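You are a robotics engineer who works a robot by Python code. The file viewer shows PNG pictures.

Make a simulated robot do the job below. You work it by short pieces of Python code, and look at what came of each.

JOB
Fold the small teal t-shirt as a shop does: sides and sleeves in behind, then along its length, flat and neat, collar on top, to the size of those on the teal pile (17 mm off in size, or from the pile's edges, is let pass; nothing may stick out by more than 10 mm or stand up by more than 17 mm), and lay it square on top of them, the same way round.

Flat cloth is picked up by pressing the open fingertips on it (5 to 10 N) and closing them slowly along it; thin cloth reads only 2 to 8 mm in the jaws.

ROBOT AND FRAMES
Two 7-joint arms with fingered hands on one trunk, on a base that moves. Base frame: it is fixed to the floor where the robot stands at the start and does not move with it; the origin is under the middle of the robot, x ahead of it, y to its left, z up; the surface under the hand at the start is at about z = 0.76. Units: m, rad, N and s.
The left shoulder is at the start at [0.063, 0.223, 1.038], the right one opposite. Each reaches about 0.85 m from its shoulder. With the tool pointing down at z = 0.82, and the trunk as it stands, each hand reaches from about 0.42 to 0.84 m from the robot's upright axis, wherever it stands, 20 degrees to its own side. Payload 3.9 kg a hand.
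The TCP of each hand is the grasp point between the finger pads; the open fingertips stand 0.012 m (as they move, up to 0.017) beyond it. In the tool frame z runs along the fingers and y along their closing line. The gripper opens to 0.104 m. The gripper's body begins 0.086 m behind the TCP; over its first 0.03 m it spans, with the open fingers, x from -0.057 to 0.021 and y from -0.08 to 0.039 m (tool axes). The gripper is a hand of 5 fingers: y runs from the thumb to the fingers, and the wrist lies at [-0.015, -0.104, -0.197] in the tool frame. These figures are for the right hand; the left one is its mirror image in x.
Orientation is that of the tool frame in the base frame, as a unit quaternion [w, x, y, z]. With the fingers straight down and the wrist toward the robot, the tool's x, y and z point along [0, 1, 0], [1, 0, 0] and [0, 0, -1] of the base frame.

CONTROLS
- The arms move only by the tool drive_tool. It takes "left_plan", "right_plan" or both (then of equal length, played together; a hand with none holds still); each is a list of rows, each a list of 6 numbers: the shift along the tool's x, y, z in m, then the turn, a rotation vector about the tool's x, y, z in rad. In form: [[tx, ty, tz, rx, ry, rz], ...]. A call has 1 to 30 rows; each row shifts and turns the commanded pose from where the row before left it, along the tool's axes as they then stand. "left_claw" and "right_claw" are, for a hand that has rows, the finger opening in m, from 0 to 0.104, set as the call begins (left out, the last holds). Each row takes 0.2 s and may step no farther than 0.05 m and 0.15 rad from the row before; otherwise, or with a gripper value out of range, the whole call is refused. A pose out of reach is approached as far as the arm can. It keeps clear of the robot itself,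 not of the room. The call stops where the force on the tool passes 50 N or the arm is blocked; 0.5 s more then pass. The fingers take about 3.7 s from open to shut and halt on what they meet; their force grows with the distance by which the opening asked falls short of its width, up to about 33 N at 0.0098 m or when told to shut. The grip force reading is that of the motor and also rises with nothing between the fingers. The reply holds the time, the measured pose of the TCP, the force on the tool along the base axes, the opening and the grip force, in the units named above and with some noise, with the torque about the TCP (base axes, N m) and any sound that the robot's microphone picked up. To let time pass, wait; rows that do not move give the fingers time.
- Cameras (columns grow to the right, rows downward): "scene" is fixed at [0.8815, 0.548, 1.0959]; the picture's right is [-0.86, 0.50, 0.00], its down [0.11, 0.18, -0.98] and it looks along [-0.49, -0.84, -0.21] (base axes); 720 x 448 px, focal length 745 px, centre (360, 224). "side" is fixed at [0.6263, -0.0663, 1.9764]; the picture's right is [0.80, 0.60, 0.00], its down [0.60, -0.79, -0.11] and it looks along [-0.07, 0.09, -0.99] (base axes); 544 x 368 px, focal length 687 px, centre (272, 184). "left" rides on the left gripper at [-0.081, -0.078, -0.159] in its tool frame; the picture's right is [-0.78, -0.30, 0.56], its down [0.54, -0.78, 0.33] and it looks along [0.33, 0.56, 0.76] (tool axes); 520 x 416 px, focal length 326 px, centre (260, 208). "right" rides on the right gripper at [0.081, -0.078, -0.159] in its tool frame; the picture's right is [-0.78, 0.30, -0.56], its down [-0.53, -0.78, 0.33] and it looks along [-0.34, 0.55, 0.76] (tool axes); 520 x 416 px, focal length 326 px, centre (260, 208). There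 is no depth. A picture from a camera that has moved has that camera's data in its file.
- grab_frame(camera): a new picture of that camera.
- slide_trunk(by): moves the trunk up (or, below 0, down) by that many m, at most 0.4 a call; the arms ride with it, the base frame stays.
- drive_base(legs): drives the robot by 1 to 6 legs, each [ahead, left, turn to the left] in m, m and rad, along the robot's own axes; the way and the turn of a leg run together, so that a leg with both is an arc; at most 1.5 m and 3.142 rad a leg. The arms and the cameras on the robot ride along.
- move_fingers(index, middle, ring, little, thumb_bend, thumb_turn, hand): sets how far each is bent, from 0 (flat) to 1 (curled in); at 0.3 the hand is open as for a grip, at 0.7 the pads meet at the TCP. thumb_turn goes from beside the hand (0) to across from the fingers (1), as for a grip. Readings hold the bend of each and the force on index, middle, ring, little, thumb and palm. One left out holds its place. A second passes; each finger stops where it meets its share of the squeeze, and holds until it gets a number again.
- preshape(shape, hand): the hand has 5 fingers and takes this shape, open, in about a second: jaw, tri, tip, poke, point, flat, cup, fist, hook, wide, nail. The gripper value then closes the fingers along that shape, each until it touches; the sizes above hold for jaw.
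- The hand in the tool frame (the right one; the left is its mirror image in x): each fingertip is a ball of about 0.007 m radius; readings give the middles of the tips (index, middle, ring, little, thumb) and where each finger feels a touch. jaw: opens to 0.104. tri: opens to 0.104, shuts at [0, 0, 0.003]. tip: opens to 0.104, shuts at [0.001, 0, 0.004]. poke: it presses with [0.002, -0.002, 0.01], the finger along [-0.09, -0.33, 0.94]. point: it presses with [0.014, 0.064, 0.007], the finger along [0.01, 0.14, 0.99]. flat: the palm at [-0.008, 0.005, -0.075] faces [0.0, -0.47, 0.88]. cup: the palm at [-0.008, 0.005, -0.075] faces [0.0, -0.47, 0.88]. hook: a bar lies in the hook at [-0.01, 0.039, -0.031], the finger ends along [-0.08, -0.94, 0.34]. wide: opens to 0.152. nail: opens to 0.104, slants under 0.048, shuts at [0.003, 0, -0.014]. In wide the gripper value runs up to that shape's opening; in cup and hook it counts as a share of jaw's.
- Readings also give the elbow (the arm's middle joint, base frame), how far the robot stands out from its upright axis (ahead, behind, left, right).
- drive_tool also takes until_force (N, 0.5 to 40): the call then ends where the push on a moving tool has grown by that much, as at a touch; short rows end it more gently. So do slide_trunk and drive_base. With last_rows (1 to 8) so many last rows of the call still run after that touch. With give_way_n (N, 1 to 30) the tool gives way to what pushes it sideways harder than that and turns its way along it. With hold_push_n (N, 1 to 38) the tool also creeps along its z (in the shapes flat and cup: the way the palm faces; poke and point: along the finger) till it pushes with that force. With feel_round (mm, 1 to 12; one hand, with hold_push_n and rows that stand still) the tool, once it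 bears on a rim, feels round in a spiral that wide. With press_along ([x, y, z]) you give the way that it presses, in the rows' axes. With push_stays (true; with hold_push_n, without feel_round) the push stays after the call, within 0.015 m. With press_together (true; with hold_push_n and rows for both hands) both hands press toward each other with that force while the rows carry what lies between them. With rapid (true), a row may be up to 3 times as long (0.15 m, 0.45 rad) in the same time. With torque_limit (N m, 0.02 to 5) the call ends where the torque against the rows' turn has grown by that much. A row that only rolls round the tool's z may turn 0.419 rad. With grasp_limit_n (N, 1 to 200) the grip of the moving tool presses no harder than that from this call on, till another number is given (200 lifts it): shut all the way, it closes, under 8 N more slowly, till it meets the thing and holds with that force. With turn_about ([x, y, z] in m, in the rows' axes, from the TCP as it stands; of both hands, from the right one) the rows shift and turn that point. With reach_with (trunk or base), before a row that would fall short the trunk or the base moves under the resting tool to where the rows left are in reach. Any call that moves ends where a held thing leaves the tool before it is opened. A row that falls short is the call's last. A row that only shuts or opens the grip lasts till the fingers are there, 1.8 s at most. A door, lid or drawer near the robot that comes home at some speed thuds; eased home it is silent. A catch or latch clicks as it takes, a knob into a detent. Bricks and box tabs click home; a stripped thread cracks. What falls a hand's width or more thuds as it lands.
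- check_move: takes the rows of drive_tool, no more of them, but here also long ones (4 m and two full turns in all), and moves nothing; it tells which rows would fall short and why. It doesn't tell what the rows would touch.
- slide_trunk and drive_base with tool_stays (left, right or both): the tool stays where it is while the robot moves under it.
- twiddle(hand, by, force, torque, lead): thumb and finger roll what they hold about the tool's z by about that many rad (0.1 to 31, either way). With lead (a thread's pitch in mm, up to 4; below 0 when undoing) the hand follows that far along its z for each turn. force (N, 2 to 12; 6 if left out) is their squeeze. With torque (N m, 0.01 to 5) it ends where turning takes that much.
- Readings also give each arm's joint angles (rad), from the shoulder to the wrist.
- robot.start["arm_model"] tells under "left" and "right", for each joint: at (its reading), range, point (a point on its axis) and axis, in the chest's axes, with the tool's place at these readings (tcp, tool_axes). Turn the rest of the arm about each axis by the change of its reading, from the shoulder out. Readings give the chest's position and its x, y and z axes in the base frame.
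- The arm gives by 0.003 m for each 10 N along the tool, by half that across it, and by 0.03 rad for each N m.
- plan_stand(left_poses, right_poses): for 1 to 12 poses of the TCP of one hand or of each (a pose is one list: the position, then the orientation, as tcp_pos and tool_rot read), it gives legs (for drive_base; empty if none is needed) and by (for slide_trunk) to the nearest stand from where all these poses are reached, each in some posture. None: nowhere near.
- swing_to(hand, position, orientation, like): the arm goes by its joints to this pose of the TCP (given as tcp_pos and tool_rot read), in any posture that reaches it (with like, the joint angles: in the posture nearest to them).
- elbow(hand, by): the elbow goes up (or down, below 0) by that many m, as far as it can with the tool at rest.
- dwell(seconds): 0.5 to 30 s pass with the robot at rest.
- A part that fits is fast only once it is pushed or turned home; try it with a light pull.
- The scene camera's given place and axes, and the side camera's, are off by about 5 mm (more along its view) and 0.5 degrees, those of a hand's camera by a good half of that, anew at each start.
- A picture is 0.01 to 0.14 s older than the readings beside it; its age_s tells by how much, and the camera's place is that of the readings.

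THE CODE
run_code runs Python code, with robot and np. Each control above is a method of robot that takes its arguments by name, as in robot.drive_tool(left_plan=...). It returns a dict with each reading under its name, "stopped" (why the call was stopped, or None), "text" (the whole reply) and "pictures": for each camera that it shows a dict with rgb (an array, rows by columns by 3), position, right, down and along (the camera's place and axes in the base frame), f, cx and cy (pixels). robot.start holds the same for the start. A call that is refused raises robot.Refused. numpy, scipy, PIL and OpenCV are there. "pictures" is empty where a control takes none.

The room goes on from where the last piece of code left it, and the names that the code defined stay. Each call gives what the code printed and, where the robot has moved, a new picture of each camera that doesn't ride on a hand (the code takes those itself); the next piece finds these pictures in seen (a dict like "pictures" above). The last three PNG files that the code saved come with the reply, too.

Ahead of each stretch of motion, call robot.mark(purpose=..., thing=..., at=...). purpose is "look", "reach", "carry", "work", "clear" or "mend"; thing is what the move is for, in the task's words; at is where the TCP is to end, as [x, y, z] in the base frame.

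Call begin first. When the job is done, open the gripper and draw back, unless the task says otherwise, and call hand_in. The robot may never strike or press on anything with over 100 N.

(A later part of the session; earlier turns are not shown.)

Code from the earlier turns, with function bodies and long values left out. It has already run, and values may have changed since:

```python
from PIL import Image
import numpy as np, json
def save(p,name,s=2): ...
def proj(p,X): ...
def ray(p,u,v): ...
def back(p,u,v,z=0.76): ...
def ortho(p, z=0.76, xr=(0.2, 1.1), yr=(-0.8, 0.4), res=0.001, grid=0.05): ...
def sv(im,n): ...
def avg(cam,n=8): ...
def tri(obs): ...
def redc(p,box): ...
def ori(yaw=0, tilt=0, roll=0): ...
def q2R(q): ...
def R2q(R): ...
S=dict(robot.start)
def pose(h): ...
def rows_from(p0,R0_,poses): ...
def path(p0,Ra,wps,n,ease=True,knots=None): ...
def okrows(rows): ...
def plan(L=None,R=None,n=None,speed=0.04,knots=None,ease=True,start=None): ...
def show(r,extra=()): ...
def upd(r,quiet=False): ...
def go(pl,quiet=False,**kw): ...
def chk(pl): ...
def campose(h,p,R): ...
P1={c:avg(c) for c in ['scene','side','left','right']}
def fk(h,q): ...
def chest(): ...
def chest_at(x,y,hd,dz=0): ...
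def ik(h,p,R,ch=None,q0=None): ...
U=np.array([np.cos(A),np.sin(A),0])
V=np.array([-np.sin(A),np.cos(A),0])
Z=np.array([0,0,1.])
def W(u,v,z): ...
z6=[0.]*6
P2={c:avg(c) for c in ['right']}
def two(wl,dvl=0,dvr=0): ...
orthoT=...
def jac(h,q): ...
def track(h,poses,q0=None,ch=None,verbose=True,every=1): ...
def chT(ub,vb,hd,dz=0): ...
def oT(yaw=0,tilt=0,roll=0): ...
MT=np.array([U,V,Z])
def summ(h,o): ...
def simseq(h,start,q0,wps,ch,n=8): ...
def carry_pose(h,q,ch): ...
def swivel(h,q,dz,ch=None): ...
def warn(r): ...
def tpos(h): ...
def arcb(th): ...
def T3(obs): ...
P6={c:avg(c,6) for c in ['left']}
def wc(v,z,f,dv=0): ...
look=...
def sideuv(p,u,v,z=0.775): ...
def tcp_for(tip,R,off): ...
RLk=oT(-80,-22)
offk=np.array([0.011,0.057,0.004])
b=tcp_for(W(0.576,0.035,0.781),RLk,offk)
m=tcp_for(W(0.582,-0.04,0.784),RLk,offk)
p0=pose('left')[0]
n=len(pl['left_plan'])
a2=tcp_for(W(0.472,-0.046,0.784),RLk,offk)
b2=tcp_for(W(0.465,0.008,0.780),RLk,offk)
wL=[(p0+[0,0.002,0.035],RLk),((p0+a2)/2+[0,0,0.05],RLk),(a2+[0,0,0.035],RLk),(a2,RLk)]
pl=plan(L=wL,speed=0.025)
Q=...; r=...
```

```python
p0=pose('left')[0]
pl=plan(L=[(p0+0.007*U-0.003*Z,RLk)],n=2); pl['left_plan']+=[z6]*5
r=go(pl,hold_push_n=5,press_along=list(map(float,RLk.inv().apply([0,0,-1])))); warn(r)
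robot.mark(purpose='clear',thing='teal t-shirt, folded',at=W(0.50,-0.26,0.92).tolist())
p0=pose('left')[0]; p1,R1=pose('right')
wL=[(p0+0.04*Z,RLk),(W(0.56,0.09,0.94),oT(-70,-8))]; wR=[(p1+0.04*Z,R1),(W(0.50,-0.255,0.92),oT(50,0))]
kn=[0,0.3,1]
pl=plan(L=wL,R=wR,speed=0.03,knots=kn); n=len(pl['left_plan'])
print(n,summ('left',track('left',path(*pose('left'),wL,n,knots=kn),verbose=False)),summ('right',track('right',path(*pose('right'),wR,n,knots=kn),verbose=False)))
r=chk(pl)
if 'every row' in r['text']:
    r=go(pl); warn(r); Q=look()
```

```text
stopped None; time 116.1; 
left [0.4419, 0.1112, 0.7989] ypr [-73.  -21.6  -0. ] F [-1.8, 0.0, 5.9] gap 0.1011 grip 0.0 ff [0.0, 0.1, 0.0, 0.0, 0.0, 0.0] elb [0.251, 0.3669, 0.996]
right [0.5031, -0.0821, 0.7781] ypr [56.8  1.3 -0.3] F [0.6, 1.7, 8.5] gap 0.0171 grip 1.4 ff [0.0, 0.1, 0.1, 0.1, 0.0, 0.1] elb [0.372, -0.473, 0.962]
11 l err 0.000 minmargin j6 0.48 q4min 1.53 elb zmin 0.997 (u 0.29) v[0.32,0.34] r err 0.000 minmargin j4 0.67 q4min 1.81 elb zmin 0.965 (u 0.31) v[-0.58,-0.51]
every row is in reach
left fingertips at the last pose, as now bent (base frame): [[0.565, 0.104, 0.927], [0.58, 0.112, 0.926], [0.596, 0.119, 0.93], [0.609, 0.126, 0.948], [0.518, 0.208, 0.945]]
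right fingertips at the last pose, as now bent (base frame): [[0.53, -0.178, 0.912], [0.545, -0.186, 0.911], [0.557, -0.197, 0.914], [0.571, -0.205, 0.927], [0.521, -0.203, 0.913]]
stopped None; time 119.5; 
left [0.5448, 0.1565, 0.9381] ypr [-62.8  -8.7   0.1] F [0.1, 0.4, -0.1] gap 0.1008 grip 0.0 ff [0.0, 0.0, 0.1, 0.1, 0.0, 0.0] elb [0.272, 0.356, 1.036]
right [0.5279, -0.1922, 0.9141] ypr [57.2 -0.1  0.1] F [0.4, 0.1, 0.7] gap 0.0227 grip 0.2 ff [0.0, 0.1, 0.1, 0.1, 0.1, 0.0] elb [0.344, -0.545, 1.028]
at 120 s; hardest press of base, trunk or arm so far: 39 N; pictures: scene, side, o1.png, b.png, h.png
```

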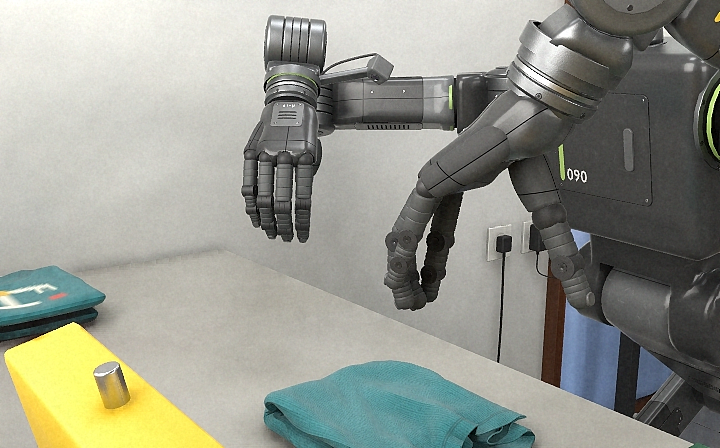

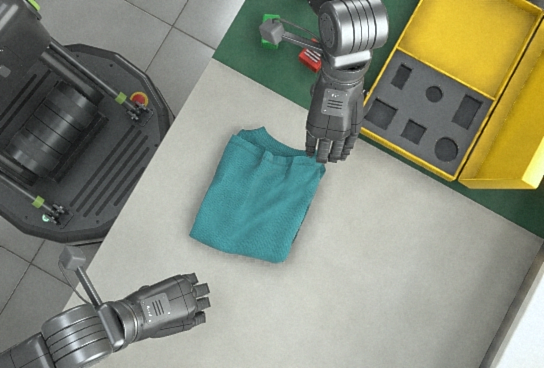

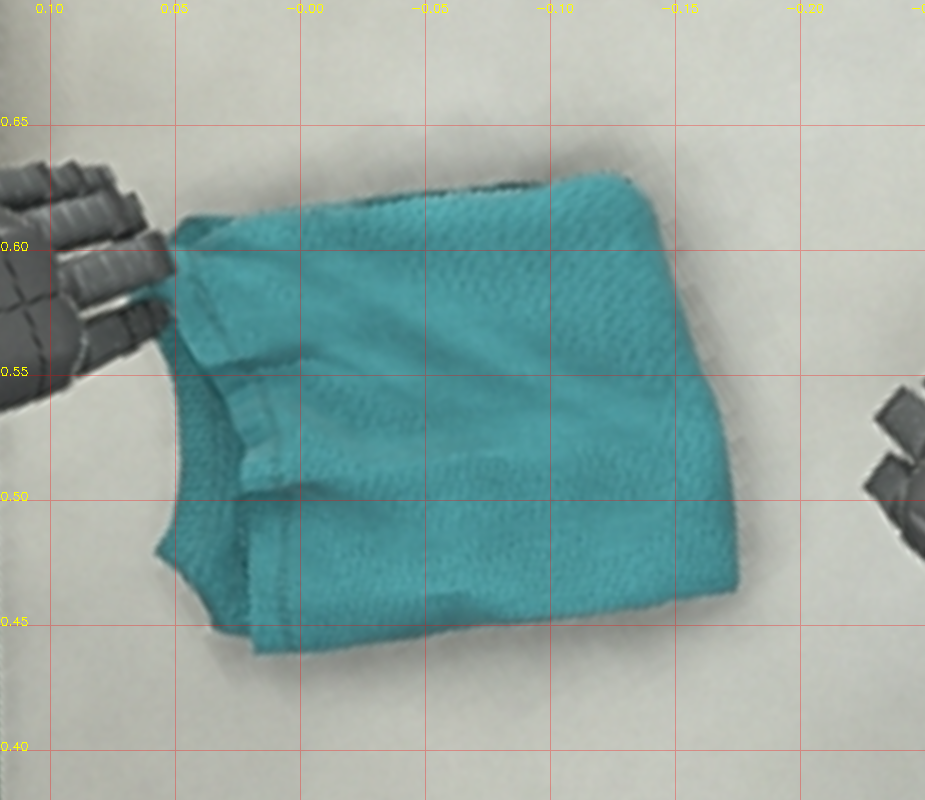

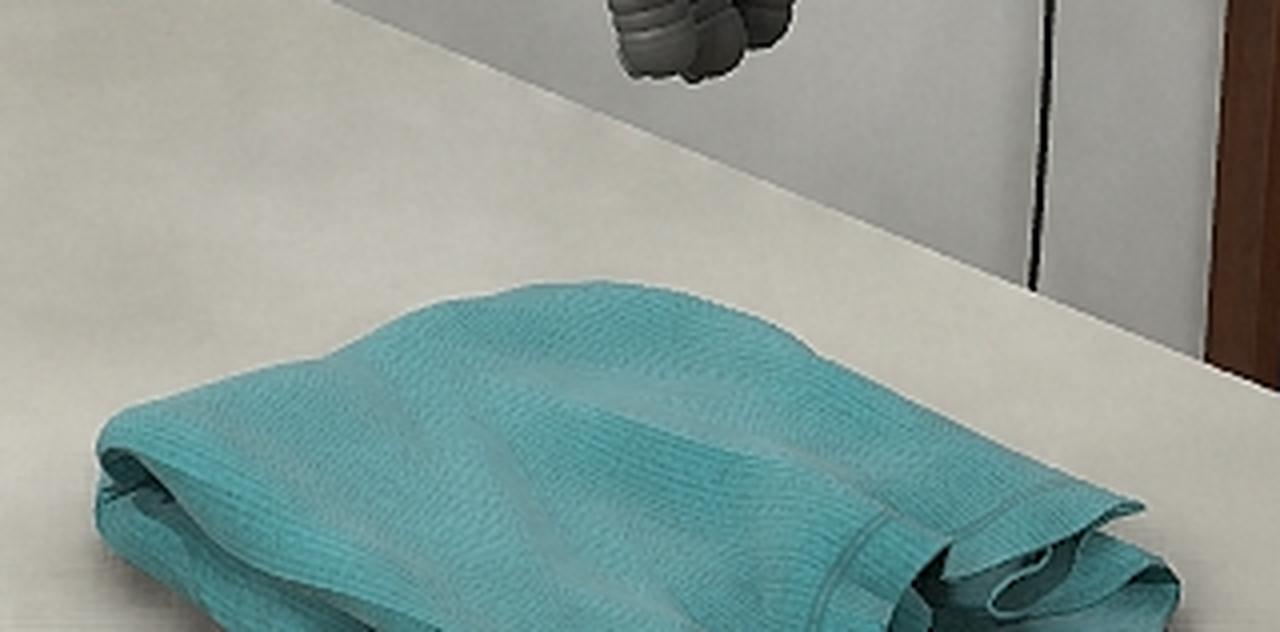

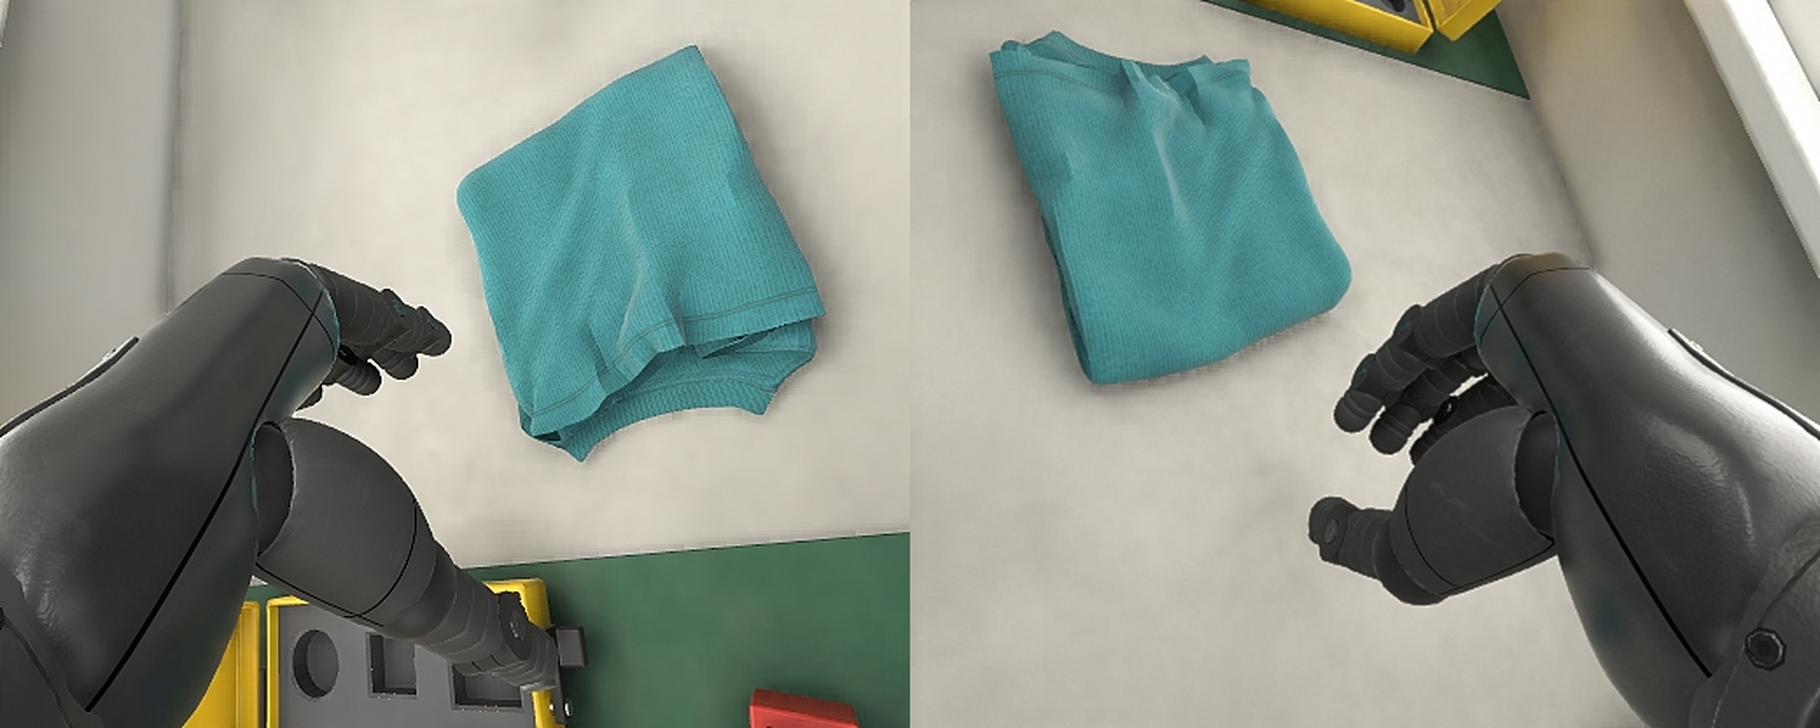

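```python
Q7=Q
def crop(p,box,s):
    im=Image.fromarray(p['rgb']).crop(box); return im.resize((im.width*s,im.height*s),Image.BICUBIC)
crop(P6['left'],(60,0,240,200),6).save('a.png')
kw=dict(ur=(0.58,0.88),vr=(-0.78,-0.45),res=0.0005,ang=10.5)
ims=[orthoT(P1['right'],z=0.797,**kw),orthoT(P6['left'],z=0.797,**kw),orthoT(P2['right'],z=0.79,**kw),orthoT(P1['scene'],z=0.797,**kw)]
h=min(i.shape[0] for i in ims); w=min(i.shape[1] for i in ims); ims=[i[:h,:w] for i in ims]
sv(np.vstack([np.hstack(ims[:2]),np.hstack(ims[2:])]),'o2.png')
for n_,p in [('P1r',P1['right']),('P6l',P6['left']),('P2r',P2['right'])]: print(n_,p['position'])
```

```text
P1r [ 0.671  -0.2904  1.1598]
P6l [ 0.5151 -0.24    0.9535]
P2r [ 0.6139 -0.1981  1.0598]
at 120 s; hardest press of base, trunk or arm so far: 39 N; pictures: a.png, o2.png
```

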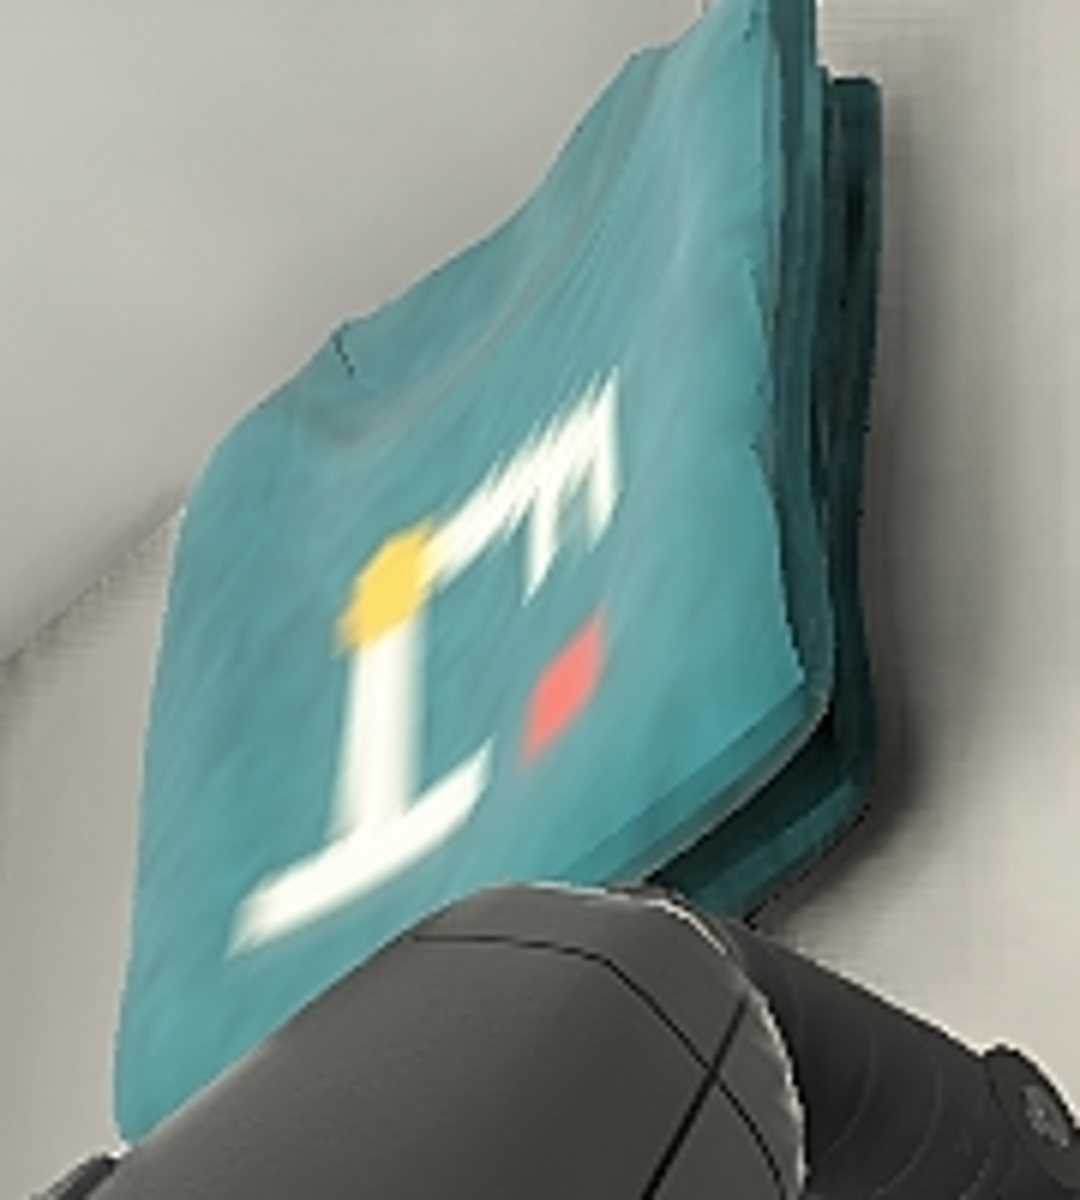

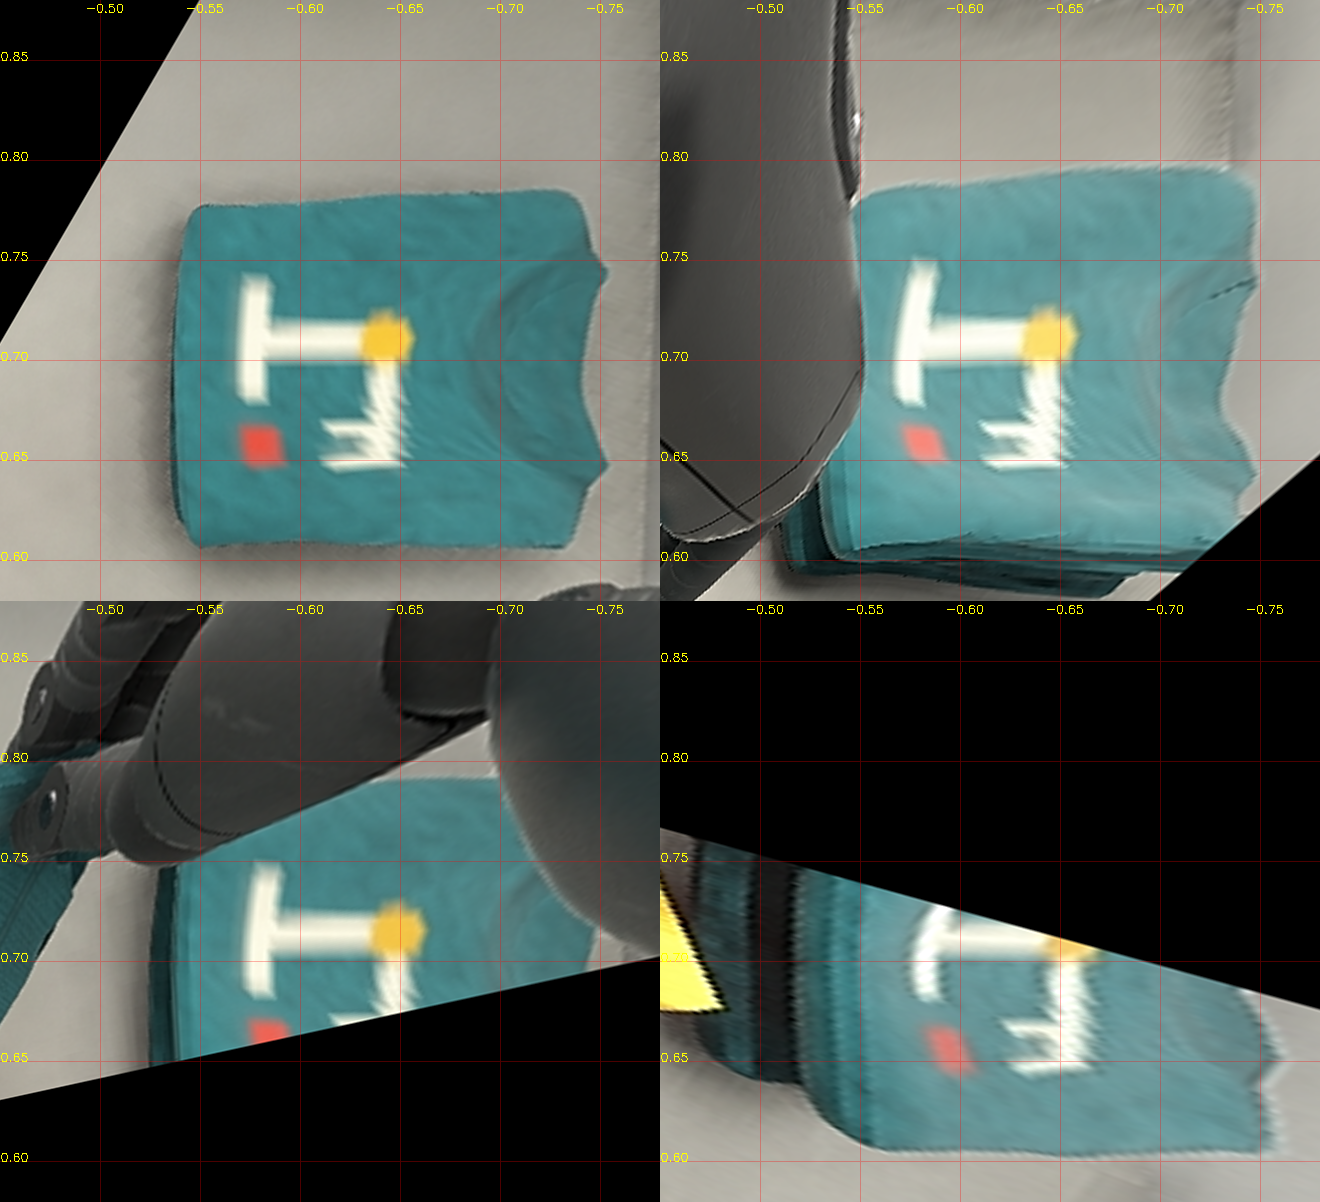

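```python
Ap=np.radians(11.2); Up=np.array([np.cos(Ap),np.sin(Ap),0]); Vp=np.array([-np.sin(Ap),np.cos(Ap),0])
a105=np.radians(10.5); Cp=0.694*np.array([np.cos(a105),np.sin(a105),0])-0.648*np.array([-np.sin(a105),np.cos(a105),0])  # centre of the pile's outline
print('pile centre',Cp,MT@Cp)
def PW(a,b,z): return Cp+a*Up+b*Vp+z*Z
YP=11.2-90
poses=[(PW(0,-0.115,1.045),ori(YP,35)),(PW(0,0.0,0.93),ori(YP,38)),(PW(0,0.10,0.825),ori(YP,40))]
lst=[list(map(float,p))+list(map(float,R2q(R))) for p,R in poses]
print('right',robot.plan_stand(right_poses=lst))
print('left',robot.plan_stand(left_poses=lst))
# base outline from the side camera
for nm,px in [('front',(195,110)),('front2',(160,195)),('front3',(195,75)),('knee',(130,75)),('knee2',(65,135))]:
    print(nm,[back(P1['side'],*px,z=z).round(3)[:2].tolist() for z in (0.15,0.3,0.45)])
save(P1['side'],'side.png',3)
print(S['robot x, y, heading'],S['right_joint angles'],S['left_joint angles'])
```

```text
pile centre [ 0.80046753 -0.51067773  0.        ] [ 0.732265   -0.60442366  0.        ]
right {'stopped': None, 'text': 'legs: [[0.225, 0.0, 0.0]]\nby: 0.0', 'legs': [[0.225, 0.0, 0.0]], 'by': 0.0, 'pictures': {}}
left {'stopped': None, 'text': 'legs: [[0.225, -0.3, 0.0], [0.0, 0.0, -0.262]]\nby: 0.0', 'legs': [[0.225, -0.3, 0.0], [0.0, 0.0, -0.262]], 'by': 0.0, 'pictures': {}}
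front [[0.212, 0.134], [0.246, 0.118], [0.28, 0.101]]
front2 [[0.28, -0.105], [0.308, -0.102], [0.337, -0.099]]
front3 [[0.152, 0.211], [0.191, 0.188], [0.23, 0.165]]
knee [[0.011, 0.104], [0.062, 0.09], [0.112, 0.076]]
knee2 [[-0.025, -0.132], [0.028, -0.127], [0.082, -0.121]]
[0.0122, -0.1315, 0.003] [1.698, 0.679, -1.253, 1.826, 1.506, -1.216, 0.148] [1.703, 0.988, -1.133, 1.55, 1.778, -1.534, -0.508]
at 120 s; hardest press of base, trunk or arm so far: 39 N; pictures: scene, side, side.png
```

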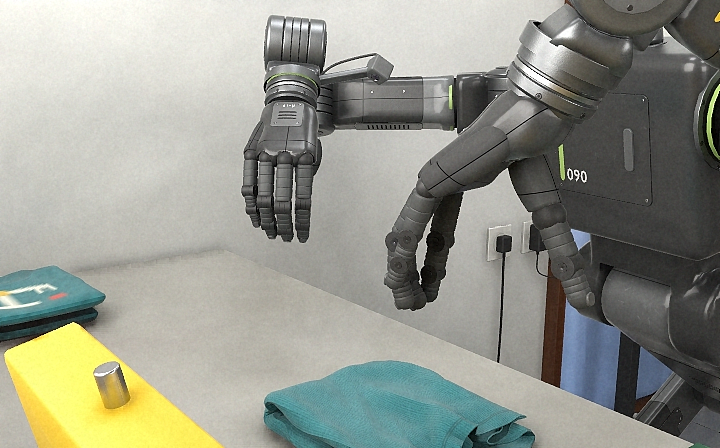

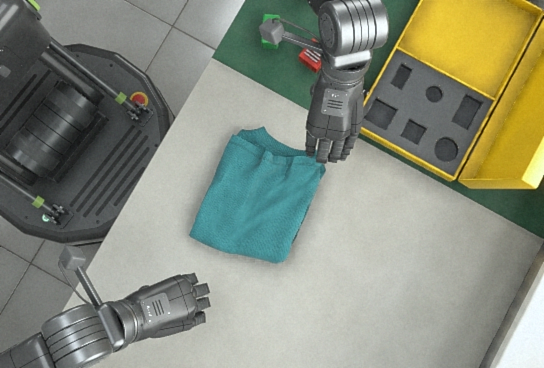

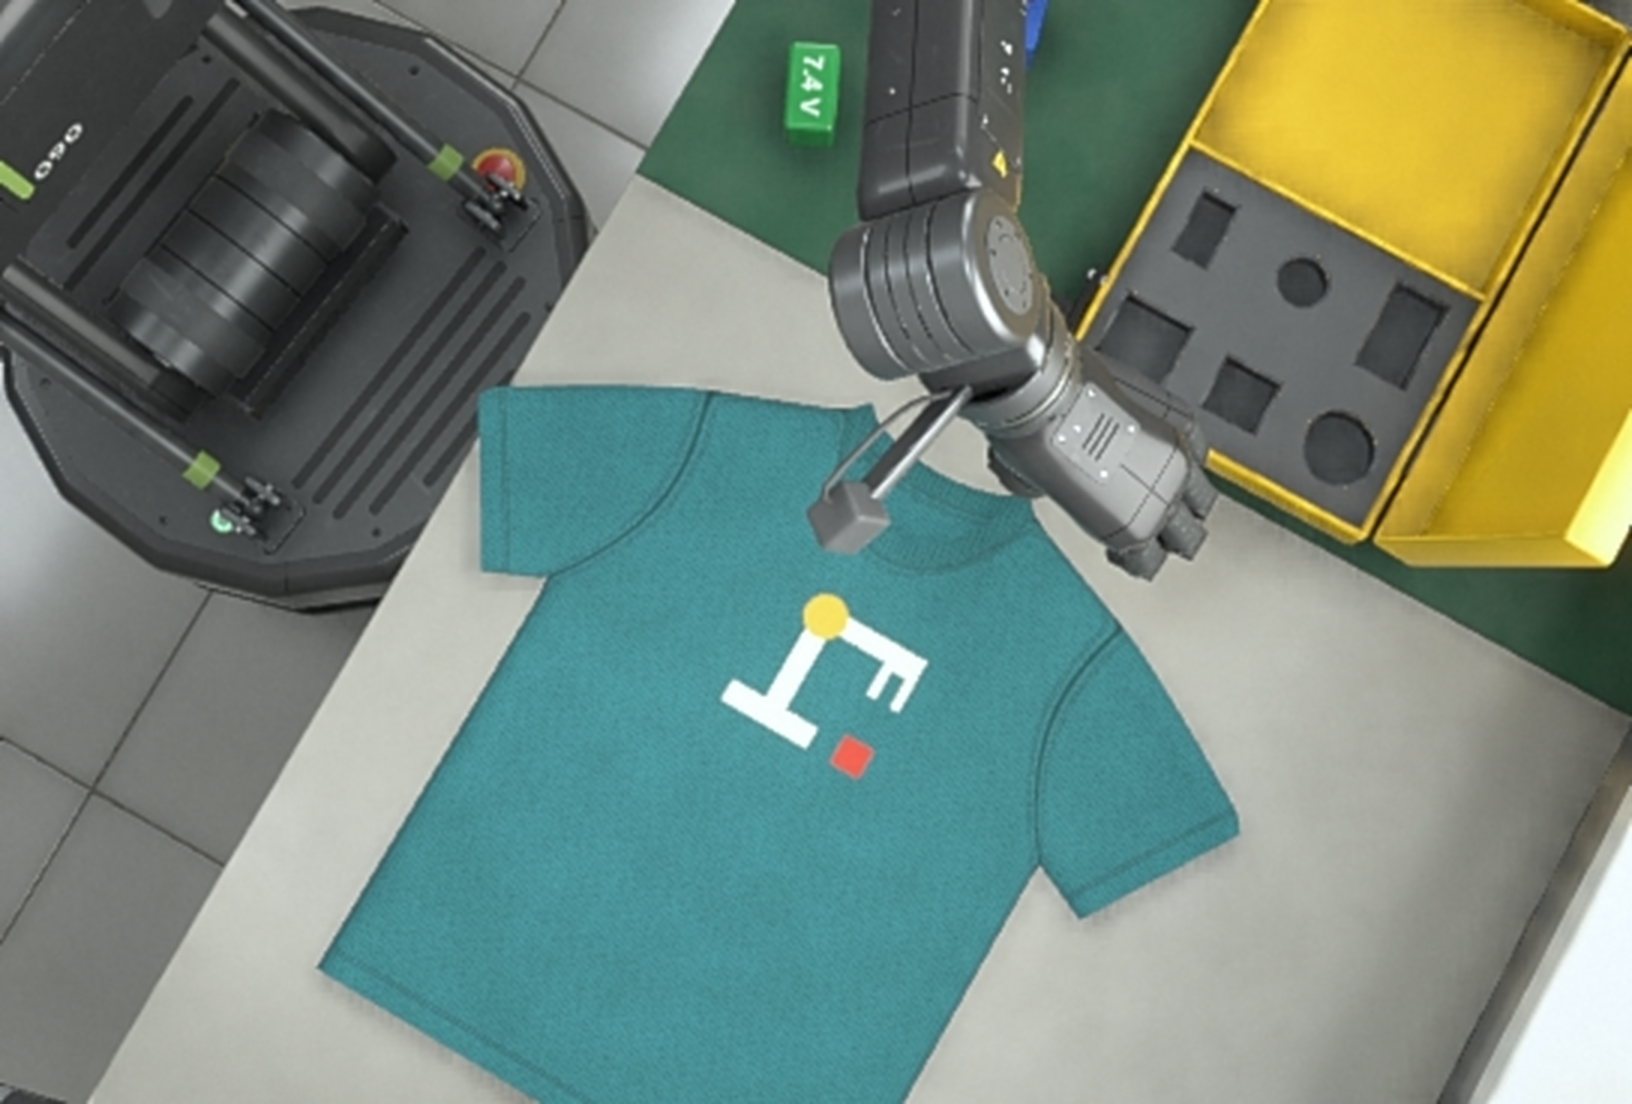

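```python
YK=-81.5
seqR=[(W(0.545,-0.20,0.90),oT(-20,0)),(W(0.548,-0.162,0.84),oT(YK,0)),(W(0.548,-0.162,0.777),oT(YK,0)),(W(0.545,-0.05,0.92),oT(YK,10)),(W(0.55,-0.05,1.03),oT(YK,15)),(W(0.66,-0.40,1.06),oT(-84,20)),(PW(0,-0.115,1.045),ori(YP,25)),(PW(0,0.0,0.93),ori(YP,33)),(PW(0,0.10,0.825),ori(YP,40)),(PW(0,0.15,0.88),ori(YP,35))]
for ub,vb,hd in [(0.08,-0.14,0),(0.11,-0.14,0),(0.14,-0.14,0),(0.11,-0.14,-7),(0.14,-0.14,-7),(0.17,-0.14,-7),(0.14,-0.2,-7),(0.14,-0.2,0),(0.11,-0.2,8)]:
    ch=chT(ub,vb,hd); q0=np.array(S['right_joint angles'])
    o,pp,q=simseq('right',carry_pose('right',q0,ch),q0,seqR,ch,n=6)
    print(ub,vb,hd,summ('right',o),[round(float(o[6*i+5][1]),3) for i in range(len(seqR))],q.round(2))
```

```text
0.08 -0.14 0 r err 0.068 minmargin j6 0.00 q4min 0.59 elb zmin 1.036 (u 0.41) v[-0.56,-0.22] [0.0, 0.0, 0.0, 0.029, 0.068, 0.0, 0.0, 0.0, 0.0, 0.0] [ 2.06  0.13 -2.47  1.07  1.31 -1.82  2.24]
0.11 -0.14 0 r err 0.067 minmargin j3 0.00 q4min 0.89 elb zmin 1.036 (u 0.44) v[-0.56,-0.22] [0.0, 0.0, 0.0, 0.028, 0.067, 0.0, 0.0, 0.0, 0.0, 0.0] [ 2.1   0.2  -2.44  1.26  1.31 -1.88  2.35]
0.14 -0.14 0 r err 0.066 minmargin j6 0.00 q4min 1.09 elb zmin 1.036 (u 0.47) v[-0.56,-0.22] [0.0, 0.037, 0.0, 0.028, 0.066, 0.0, 0.0, 0.0, 0.0, 0.0] [ 2.13  0.26 -2.39  1.42  1.29 -1.95  2.43]
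0.11 -0.14 -7 r err 0.106 minmargin j3 0.00 q4min 0.64 elb zmin 1.036 (u 0.39) v[-0.59,-0.27] [0.0, 0.0, 0.0, 0.078, 0.106, 0.0, 0.0, 0.0, 0.0, 0.0] [ 2.07 -0.01 -2.47  1.08  1.35 -1.81  2.26]
0.14 -0.14 -7 r err 0.102 minmargin j6 0.00 q4min 0.92 elb zmin 1.036 (u 0.42) v[-0.59,-0.26] [0.0, 0.0, 0.0, 0.077, 0.102, 0.0, 0.0, 0.0, 0.0, 0.0] [ 2.12  0.05 -2.45  1.27  1.36 -1.85  2.36]
0.17 -0.14 -7 r err 0.108 minmargin j7 0.00 q4min 1.12 elb zmin 1.037 (u 0.45) v[-0.59,-0.25] [0.0, 0.0, 0.0, 0.085, 0.108, 0.0, 0.0, 0.0, 0.0, 0.0] [ 2.16  0.1  -2.41  1.43  1.36 -1.9   2.46]
0.14 -0.2 -7 r err 0.155 minmargin j3 0.00 q4min 1.03 elb zmin 1.037 (u 0.42) v[-0.64,-0.31] [0.0, 0.0, 0.0, 0.129, 0.155, 0.0, 0.0, 0.0, 0.0, 0.0] [ 2.11 -0.1  -2.45  1.17  1.47 -1.89  2.37]
0.14 -0.2 0 r err 0.151 minmargin j7 0.01 q4min 1.20 elb zmin 1.037 (u 0.47) v[-0.61,-0.29] [0.0, 0.0, 0.0, 0.111, 0.151, 0.0, 0.0, 0.0, 0.0, 0.0] [ 2.12  0.11 -2.39  1.34  1.4  -1.98  2.46]
0.11 -0.2 8 r err 0.112 minmargin j6 0.00 q4min 1.13 elb zmin 1.037 (u 0.49) v[-0.60,-0.24] [0.0, 0.034, 0.0, 0.06, 0.112, 0.0, 0.0, 0.0, 0.0, 0.0] [ 2.11  0.29 -2.4   1.36  1.34 -2.    2.45]
at 120 s; hardest press of base, trunk or arm so far: 39 N; pictures: none, as the robot has not moved
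```

```python
c=tcp_for(W(0.598,-0.131,0.778),RLk,offk)
wL=[(c+0.05*Z+0.01*V,RLk),(c+0.003*Z,RLk)]
pl=plan(L=wL,speed=0.03); n=len(pl['left_plan'])
print(n,summ('left',track('left',path(*pose('left'),wL,n),verbose=False))); r=chk(pl)
if 'every row' in r['text']:
    robot.mark(purpose='work',thing='teal t-shirt: press the fold flat',at=c.tolist())
    r=go(pl); warn(r)
    r=go({'left_plan':[z6]*8},hold_push_n=8,press_along=list(map(float,RLk.inv().apply([0,0,-1])))); warn(r)
    p0=pose('left')[0]
    wL=[(p0+0.05*Z,RLk),(W(0.52,0.05,0.94),oT(-70,-10)),(W(0.47,0.17,0.99),oT(-60,0))]
    pl=plan(L=wL,speed=0.04); n=len(pl['left_plan'])
    print(n,summ('left',track('left',path(*pose('left'),wL,n),verbose=False))); r=chk(pl)
    if 'every row' in r['text']:
        robot.mark(purpose='clear',thing='teal t-shirt, folded',at=wL[-1][0].tolist())
        r=go(pl); warn(r); Q=look()
```

```text
11 l err 0.000 minmargin j6 0.47 q4min 1.33 elb zmin 0.999 (u 0.40) v[0.18,0.31]
every row is in reach
left fingertips at the last pose, as now bent (base frame): [[0.594, -0.062, 0.783], [0.61, -0.057, 0.782], [0.627, -0.055, 0.785], [0.642, -0.054, 0.803], [0.568, 0.041, 0.826]]
stopped None; time 122.8; 
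left [0.5848, -0.0115, 0.807] ypr [-73.  -21.7   0.2] F [0.1, 0.5, 0.6] gap 0.1008 grip 0.1 ff [0.0, 0.0, 0.0, 0.0, 0.0, 0.1] elb [0.373, 0.226, 0.996]
right [0.5278, -0.1938, 0.9141] ypr [57.2 -0.1  0.2] F [0.3, 0.5, 0.8] gap 0.0227 grip 0.1 ff [0.0, 0.0, 0.0, 0.0, 0.1, 0.1] elb [0.343, -0.545, 1.029]
stopped None; time 124.6; 
left [0.585, -0.012, 0.7988] ypr [-72.8 -21.    0.4] F [0.1, 0.8, 7.5] gap 0.1011 grip 0.1 ff [0.0, 0.0, 0.1, 0.1, 0.0, 0.0] elb [0.371, 0.227, 0.991]
right [0.5275, -0.1937, 0.9141] ypr [57.2 -0.1  0.2] F [0.2, 0.6, 0.9] gap 0.0227 grip 0.0 ff [0.0, 0.0, 0.0, 0.1, 0.0, 0.0] elb [0.343, -0.545, 1.029]
13 l err 0.000 minmargin j6 0.47 q4min 1.32 elb zmin 0.998 (u 0.40) v[0.17,0.39]
every row is in reach
left fingertips at the last pose, as now bent (base frame): [[0.476, 0.176, 0.986], [0.489, 0.187, 0.986], [0.504, 0.195, 0.99], [0.514, 0.206, 1.008], [0.412, 0.271, 0.989]]
stopped None; time 127.7; 
left [0.4473, 0.2262, 0.9905] ypr [-53.  -1.  -0.] F [0.2, 0.4, 0.1] gap 0.1008 grip 0.1 ff [0.0, 0.0, 0.1, 0.1, 0.0, 0.0] elb [0.151, 0.412, 1.041]
right [0.5279, -0.1927, 0.914] ypr [57.2 -0.2  0.2] F [0.4, 0.3, 0.6] gap 0.0227 grip 0.0 ff [0.0, 0.1, 0.1, 0.0, 0.0, 0.0] elb [0.343, -0.545, 1.029]
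at 128 s; hardest press of base, trunk or arm so far: 39 N; pictures: scene, side, o1.png, b.png, h.png
```

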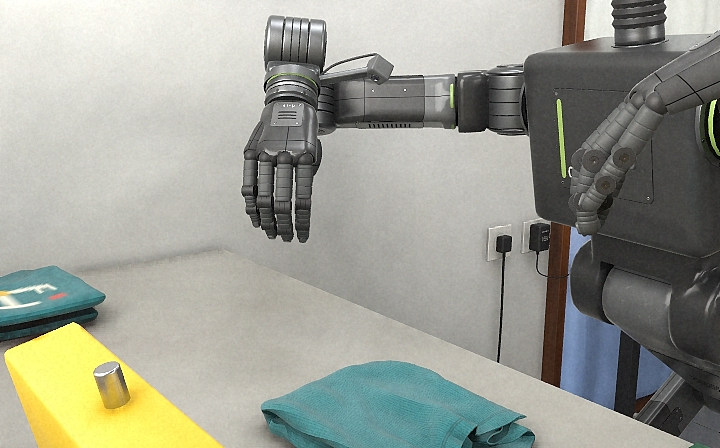

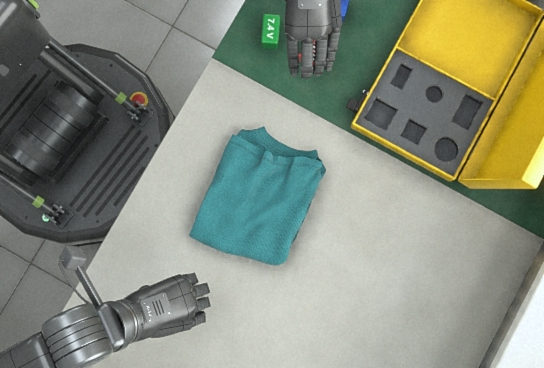

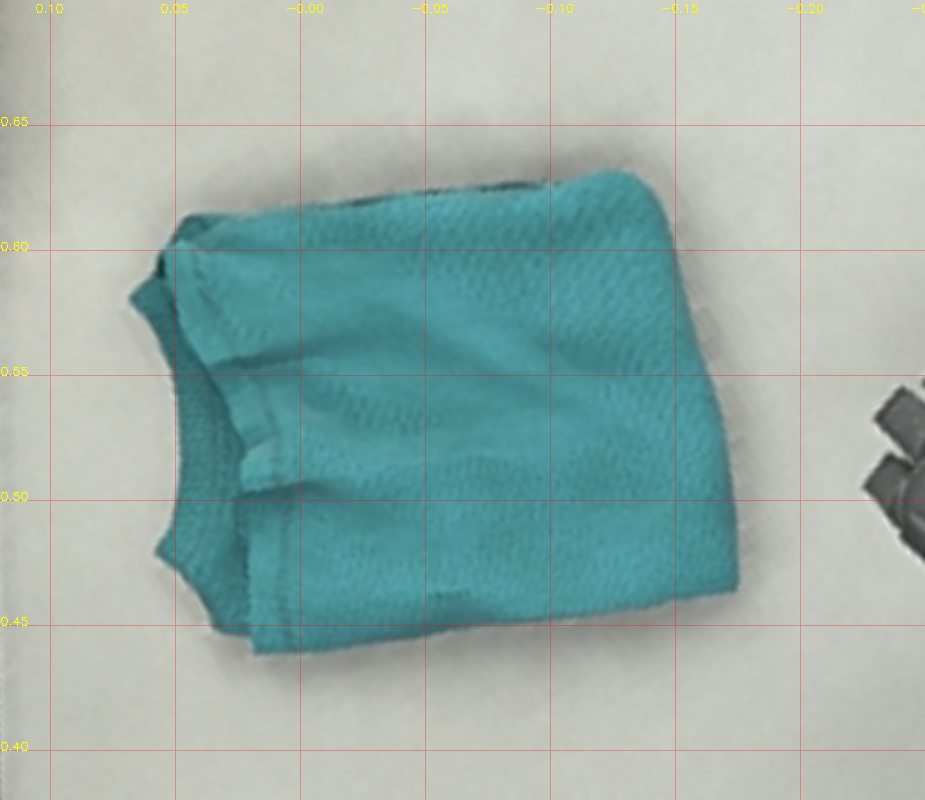

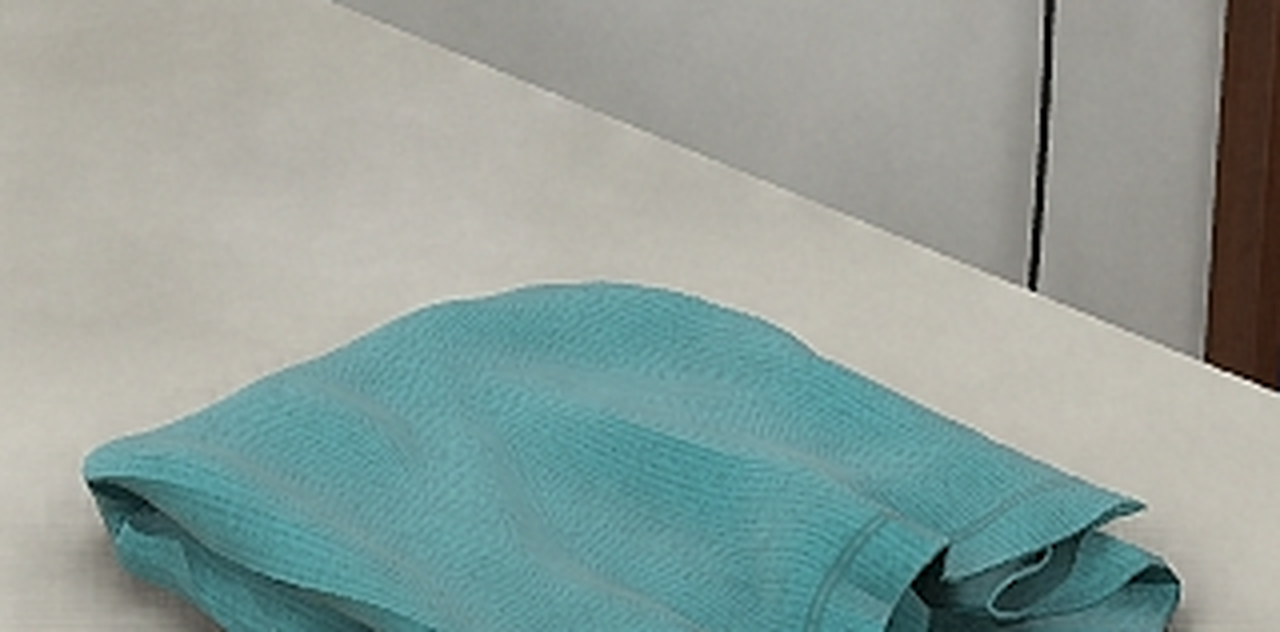

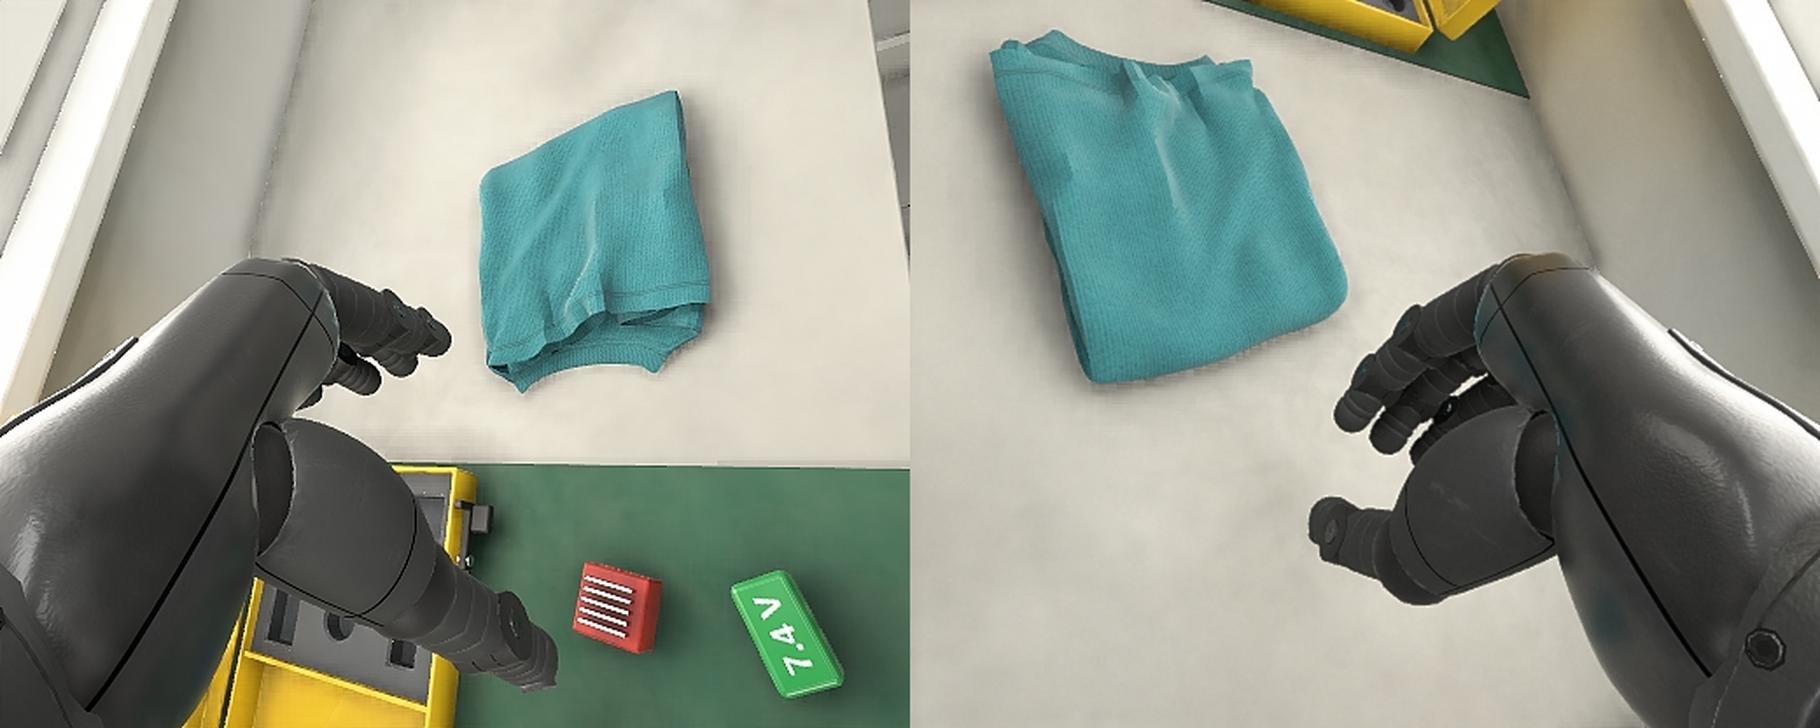

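```python
robot.mark(purpose='reach',thing='teal t-shirt, folded: its fold end',at=W(0.548,-0.162,0.777).tolist())
r=upd(robot.drive_base(legs=[[0.104,-0.002,0.12]])); warn(r); print(S['robot x, y, heading'],S['stands out'],tpos('left'),tpos('right'))
print([l for l in r['text'].split('\n') if 'press' in l or 'bump' in l])
ch=chest()
seqR=[(W(0.575,-0.19,0.90),oT(-20,0)),(W(0.548,-0.162,0.84),oT(YK,0)),(W(0.548,-0.162,0.777),oT(YK,0)),(W(0.555,-0.18,0.90),oT(YK,10)),(W(0.60,-0.27,1.03),oT(YK,20)),(W(0.66,-0.42,1.06),oT(-84,25)),(PW(0,-0.115,1.045),ori(YP,28)),(PW(0,0.0,0.93),ori(YP,33)),(PW(0,0.10,0.825),ori(YP,40)),(PW(0,0.15,0.88),ori(YP,35))]
o,pp,q=simseq('right',pose('right'),S['right_joint angles'],seqR,ch,n=6)
for i in range(len(seqR)): print(i,o[6*i+5][0].round(2),round(float(o[6*i+5][1]),3),(MT@o[6*i+5][2][3]).round(3))
```

```text
stopped None; time 129.6; 
left [0.5058, 0.2788, 0.9908] ypr [-46.2  -1.    0. ] F [0.1, 0.2, -0.1] gap 0.1008 grip 0.1 ff [0.0, 0.0, 0.0, 0.1, 0.0, 0.1] elb [0.191, 0.428, 1.042]
right [0.636, -0.127, 0.9146] ypr [64.1 -0.1  0.1] F [0.5, -0.3, 0.7] gap 0.0227 grip 0.1 ff [0.0, 0.0, 0.1, 0.0, 0.0, 0.1] elb [0.495, -0.4989, 1.029]
[0.1234, -0.1247, 0.116] [0.58, 0.43, 0.61, 0.49] [0.536  0.2151 0.9908] [ 0.6158 -0.2036  0.9146]
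['hardest press of base, trunk or arm so far: 39 N']
0 [ 1.8   0.39 -1.43  2.02  1.06 -1.92  1.84] 0.0 [ 0.473 -0.469  1.057]
1 [ 1.94  0.04 -1.78  1.61  1.63 -2.    2.94] 0.0 [ 0.487 -0.357  1.096]
2 [ 1.83  0.02 -1.86  1.59  1.54 -1.91  2.97] 0.0 [ 0.491 -0.35   1.061]
3 [ 2.2  -0.05 -1.95  1.56  1.82 -2.    2.84] 0.0 [ 0.461 -0.327  1.174]
4 [ 2.56  0.01 -2.21  1.49  1.87 -2.    2.41] 0.0 [ 0.398 -0.348  1.269]
5 [ 2.58  0.23 -2.41  1.43  1.61 -1.91  2.14] 0.0 [ 0.393 -0.423  1.267]
6 [ 2.34  0.55 -2.55  0.86  1.22 -1.47  1.63] 0.0 [ 0.41  -0.525  1.184]
7 [ 2.22  0.44 -2.55  1.21  1.19 -1.65  2.1 ] 0.0 [ 0.439 -0.494  1.162]
8 [ 1.96  0.21 -2.53  1.15  1.21 -1.8   2.37] 0.0 [ 0.483 -0.419  1.09 ]
9 [ 2.08  0.18 -2.44  1.21  1.3  -1.86  2.32] 0.0 [ 0.475 -0.409  1.131]
at 130 s; hardest press of base, trunk or arm so far: 39 N; pictures: scene, side
```

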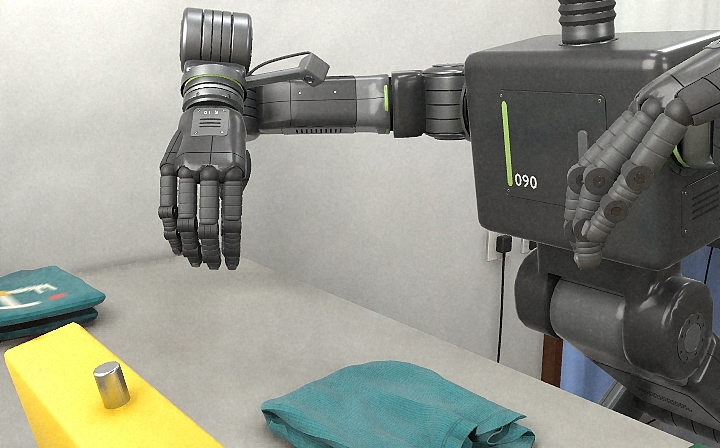

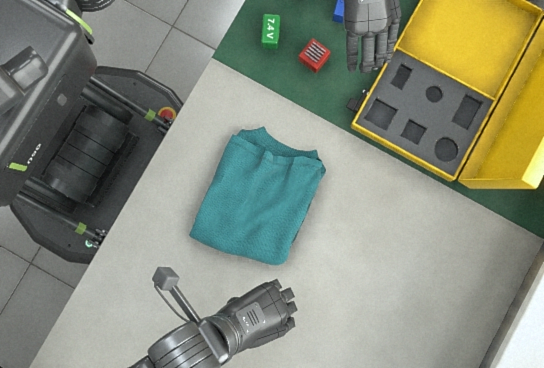

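```python
YK=-82; RK=oT(YK,-12)
wR=[(W(0.585,-0.195,0.895),oT(-20,-5)),(W(0.546,-0.163,0.84),RK),(W(0.544,-0.160,0.781),RK)]
pl=plan(R=wR,speed=0.03,knots=[0,0.42,0.80,1]); n=len(pl['right_plan'])
o=track('right',path(*pose('right'),wR,n,knots=[0,0.42,0.80,1]),verbose=False); print(n,summ('right',o),o[-1][0].round(2))
r=chk(pl)
if 'every row' in r['text']:
    r=go(pl,right_claw=0.031); warn(r); print(S['right_joint angles']); Q=look()
```

```text
24 r err 0.000 minmargin j6 0.01 q4min 1.71 elb zmin 1.023 (u 0.49) v[-0.55,-0.40] [ 1.7   0.18 -1.65  1.71  1.43 -1.91  2.95]
every row is in reach
right fingertips at the last pose, as now bent (base frame): [[0.571, -0.108, 0.773], [0.554, -0.113, 0.773], [0.538, -0.118, 0.776], [0.525, -0.126, 0.789], [0.555, -0.073, 0.783]]
stopped None; time 135.6; 
left [0.5061, 0.2791, 0.9905] ypr [-46.2  -1.    0. ] F [0.3, 0.4, 0.0] gap 0.1008 grip 0.1 ff [0.0, 0.0, 0.0, 0.1, 0.1, 0.1] elb [0.191, 0.428, 1.041]
right [0.5602, -0.0921, 0.7815] ypr [-75.1 -11.9   0.1] F [0.4, 0.7, 0.4] gap 0.0297 grip 0.1 ff [0.1, 0.0, 0.1, 0.1, 0.1, 0.1] elb [0.532, -0.328, 1.087]
[1.915, 0.138, -1.883, 1.716, 1.618, -1.693, 2.971]
at 136 s; hardest press of base, trunk or arm so far: 39 N; pictures: scene, side, o1.png, b.png, h.png
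```

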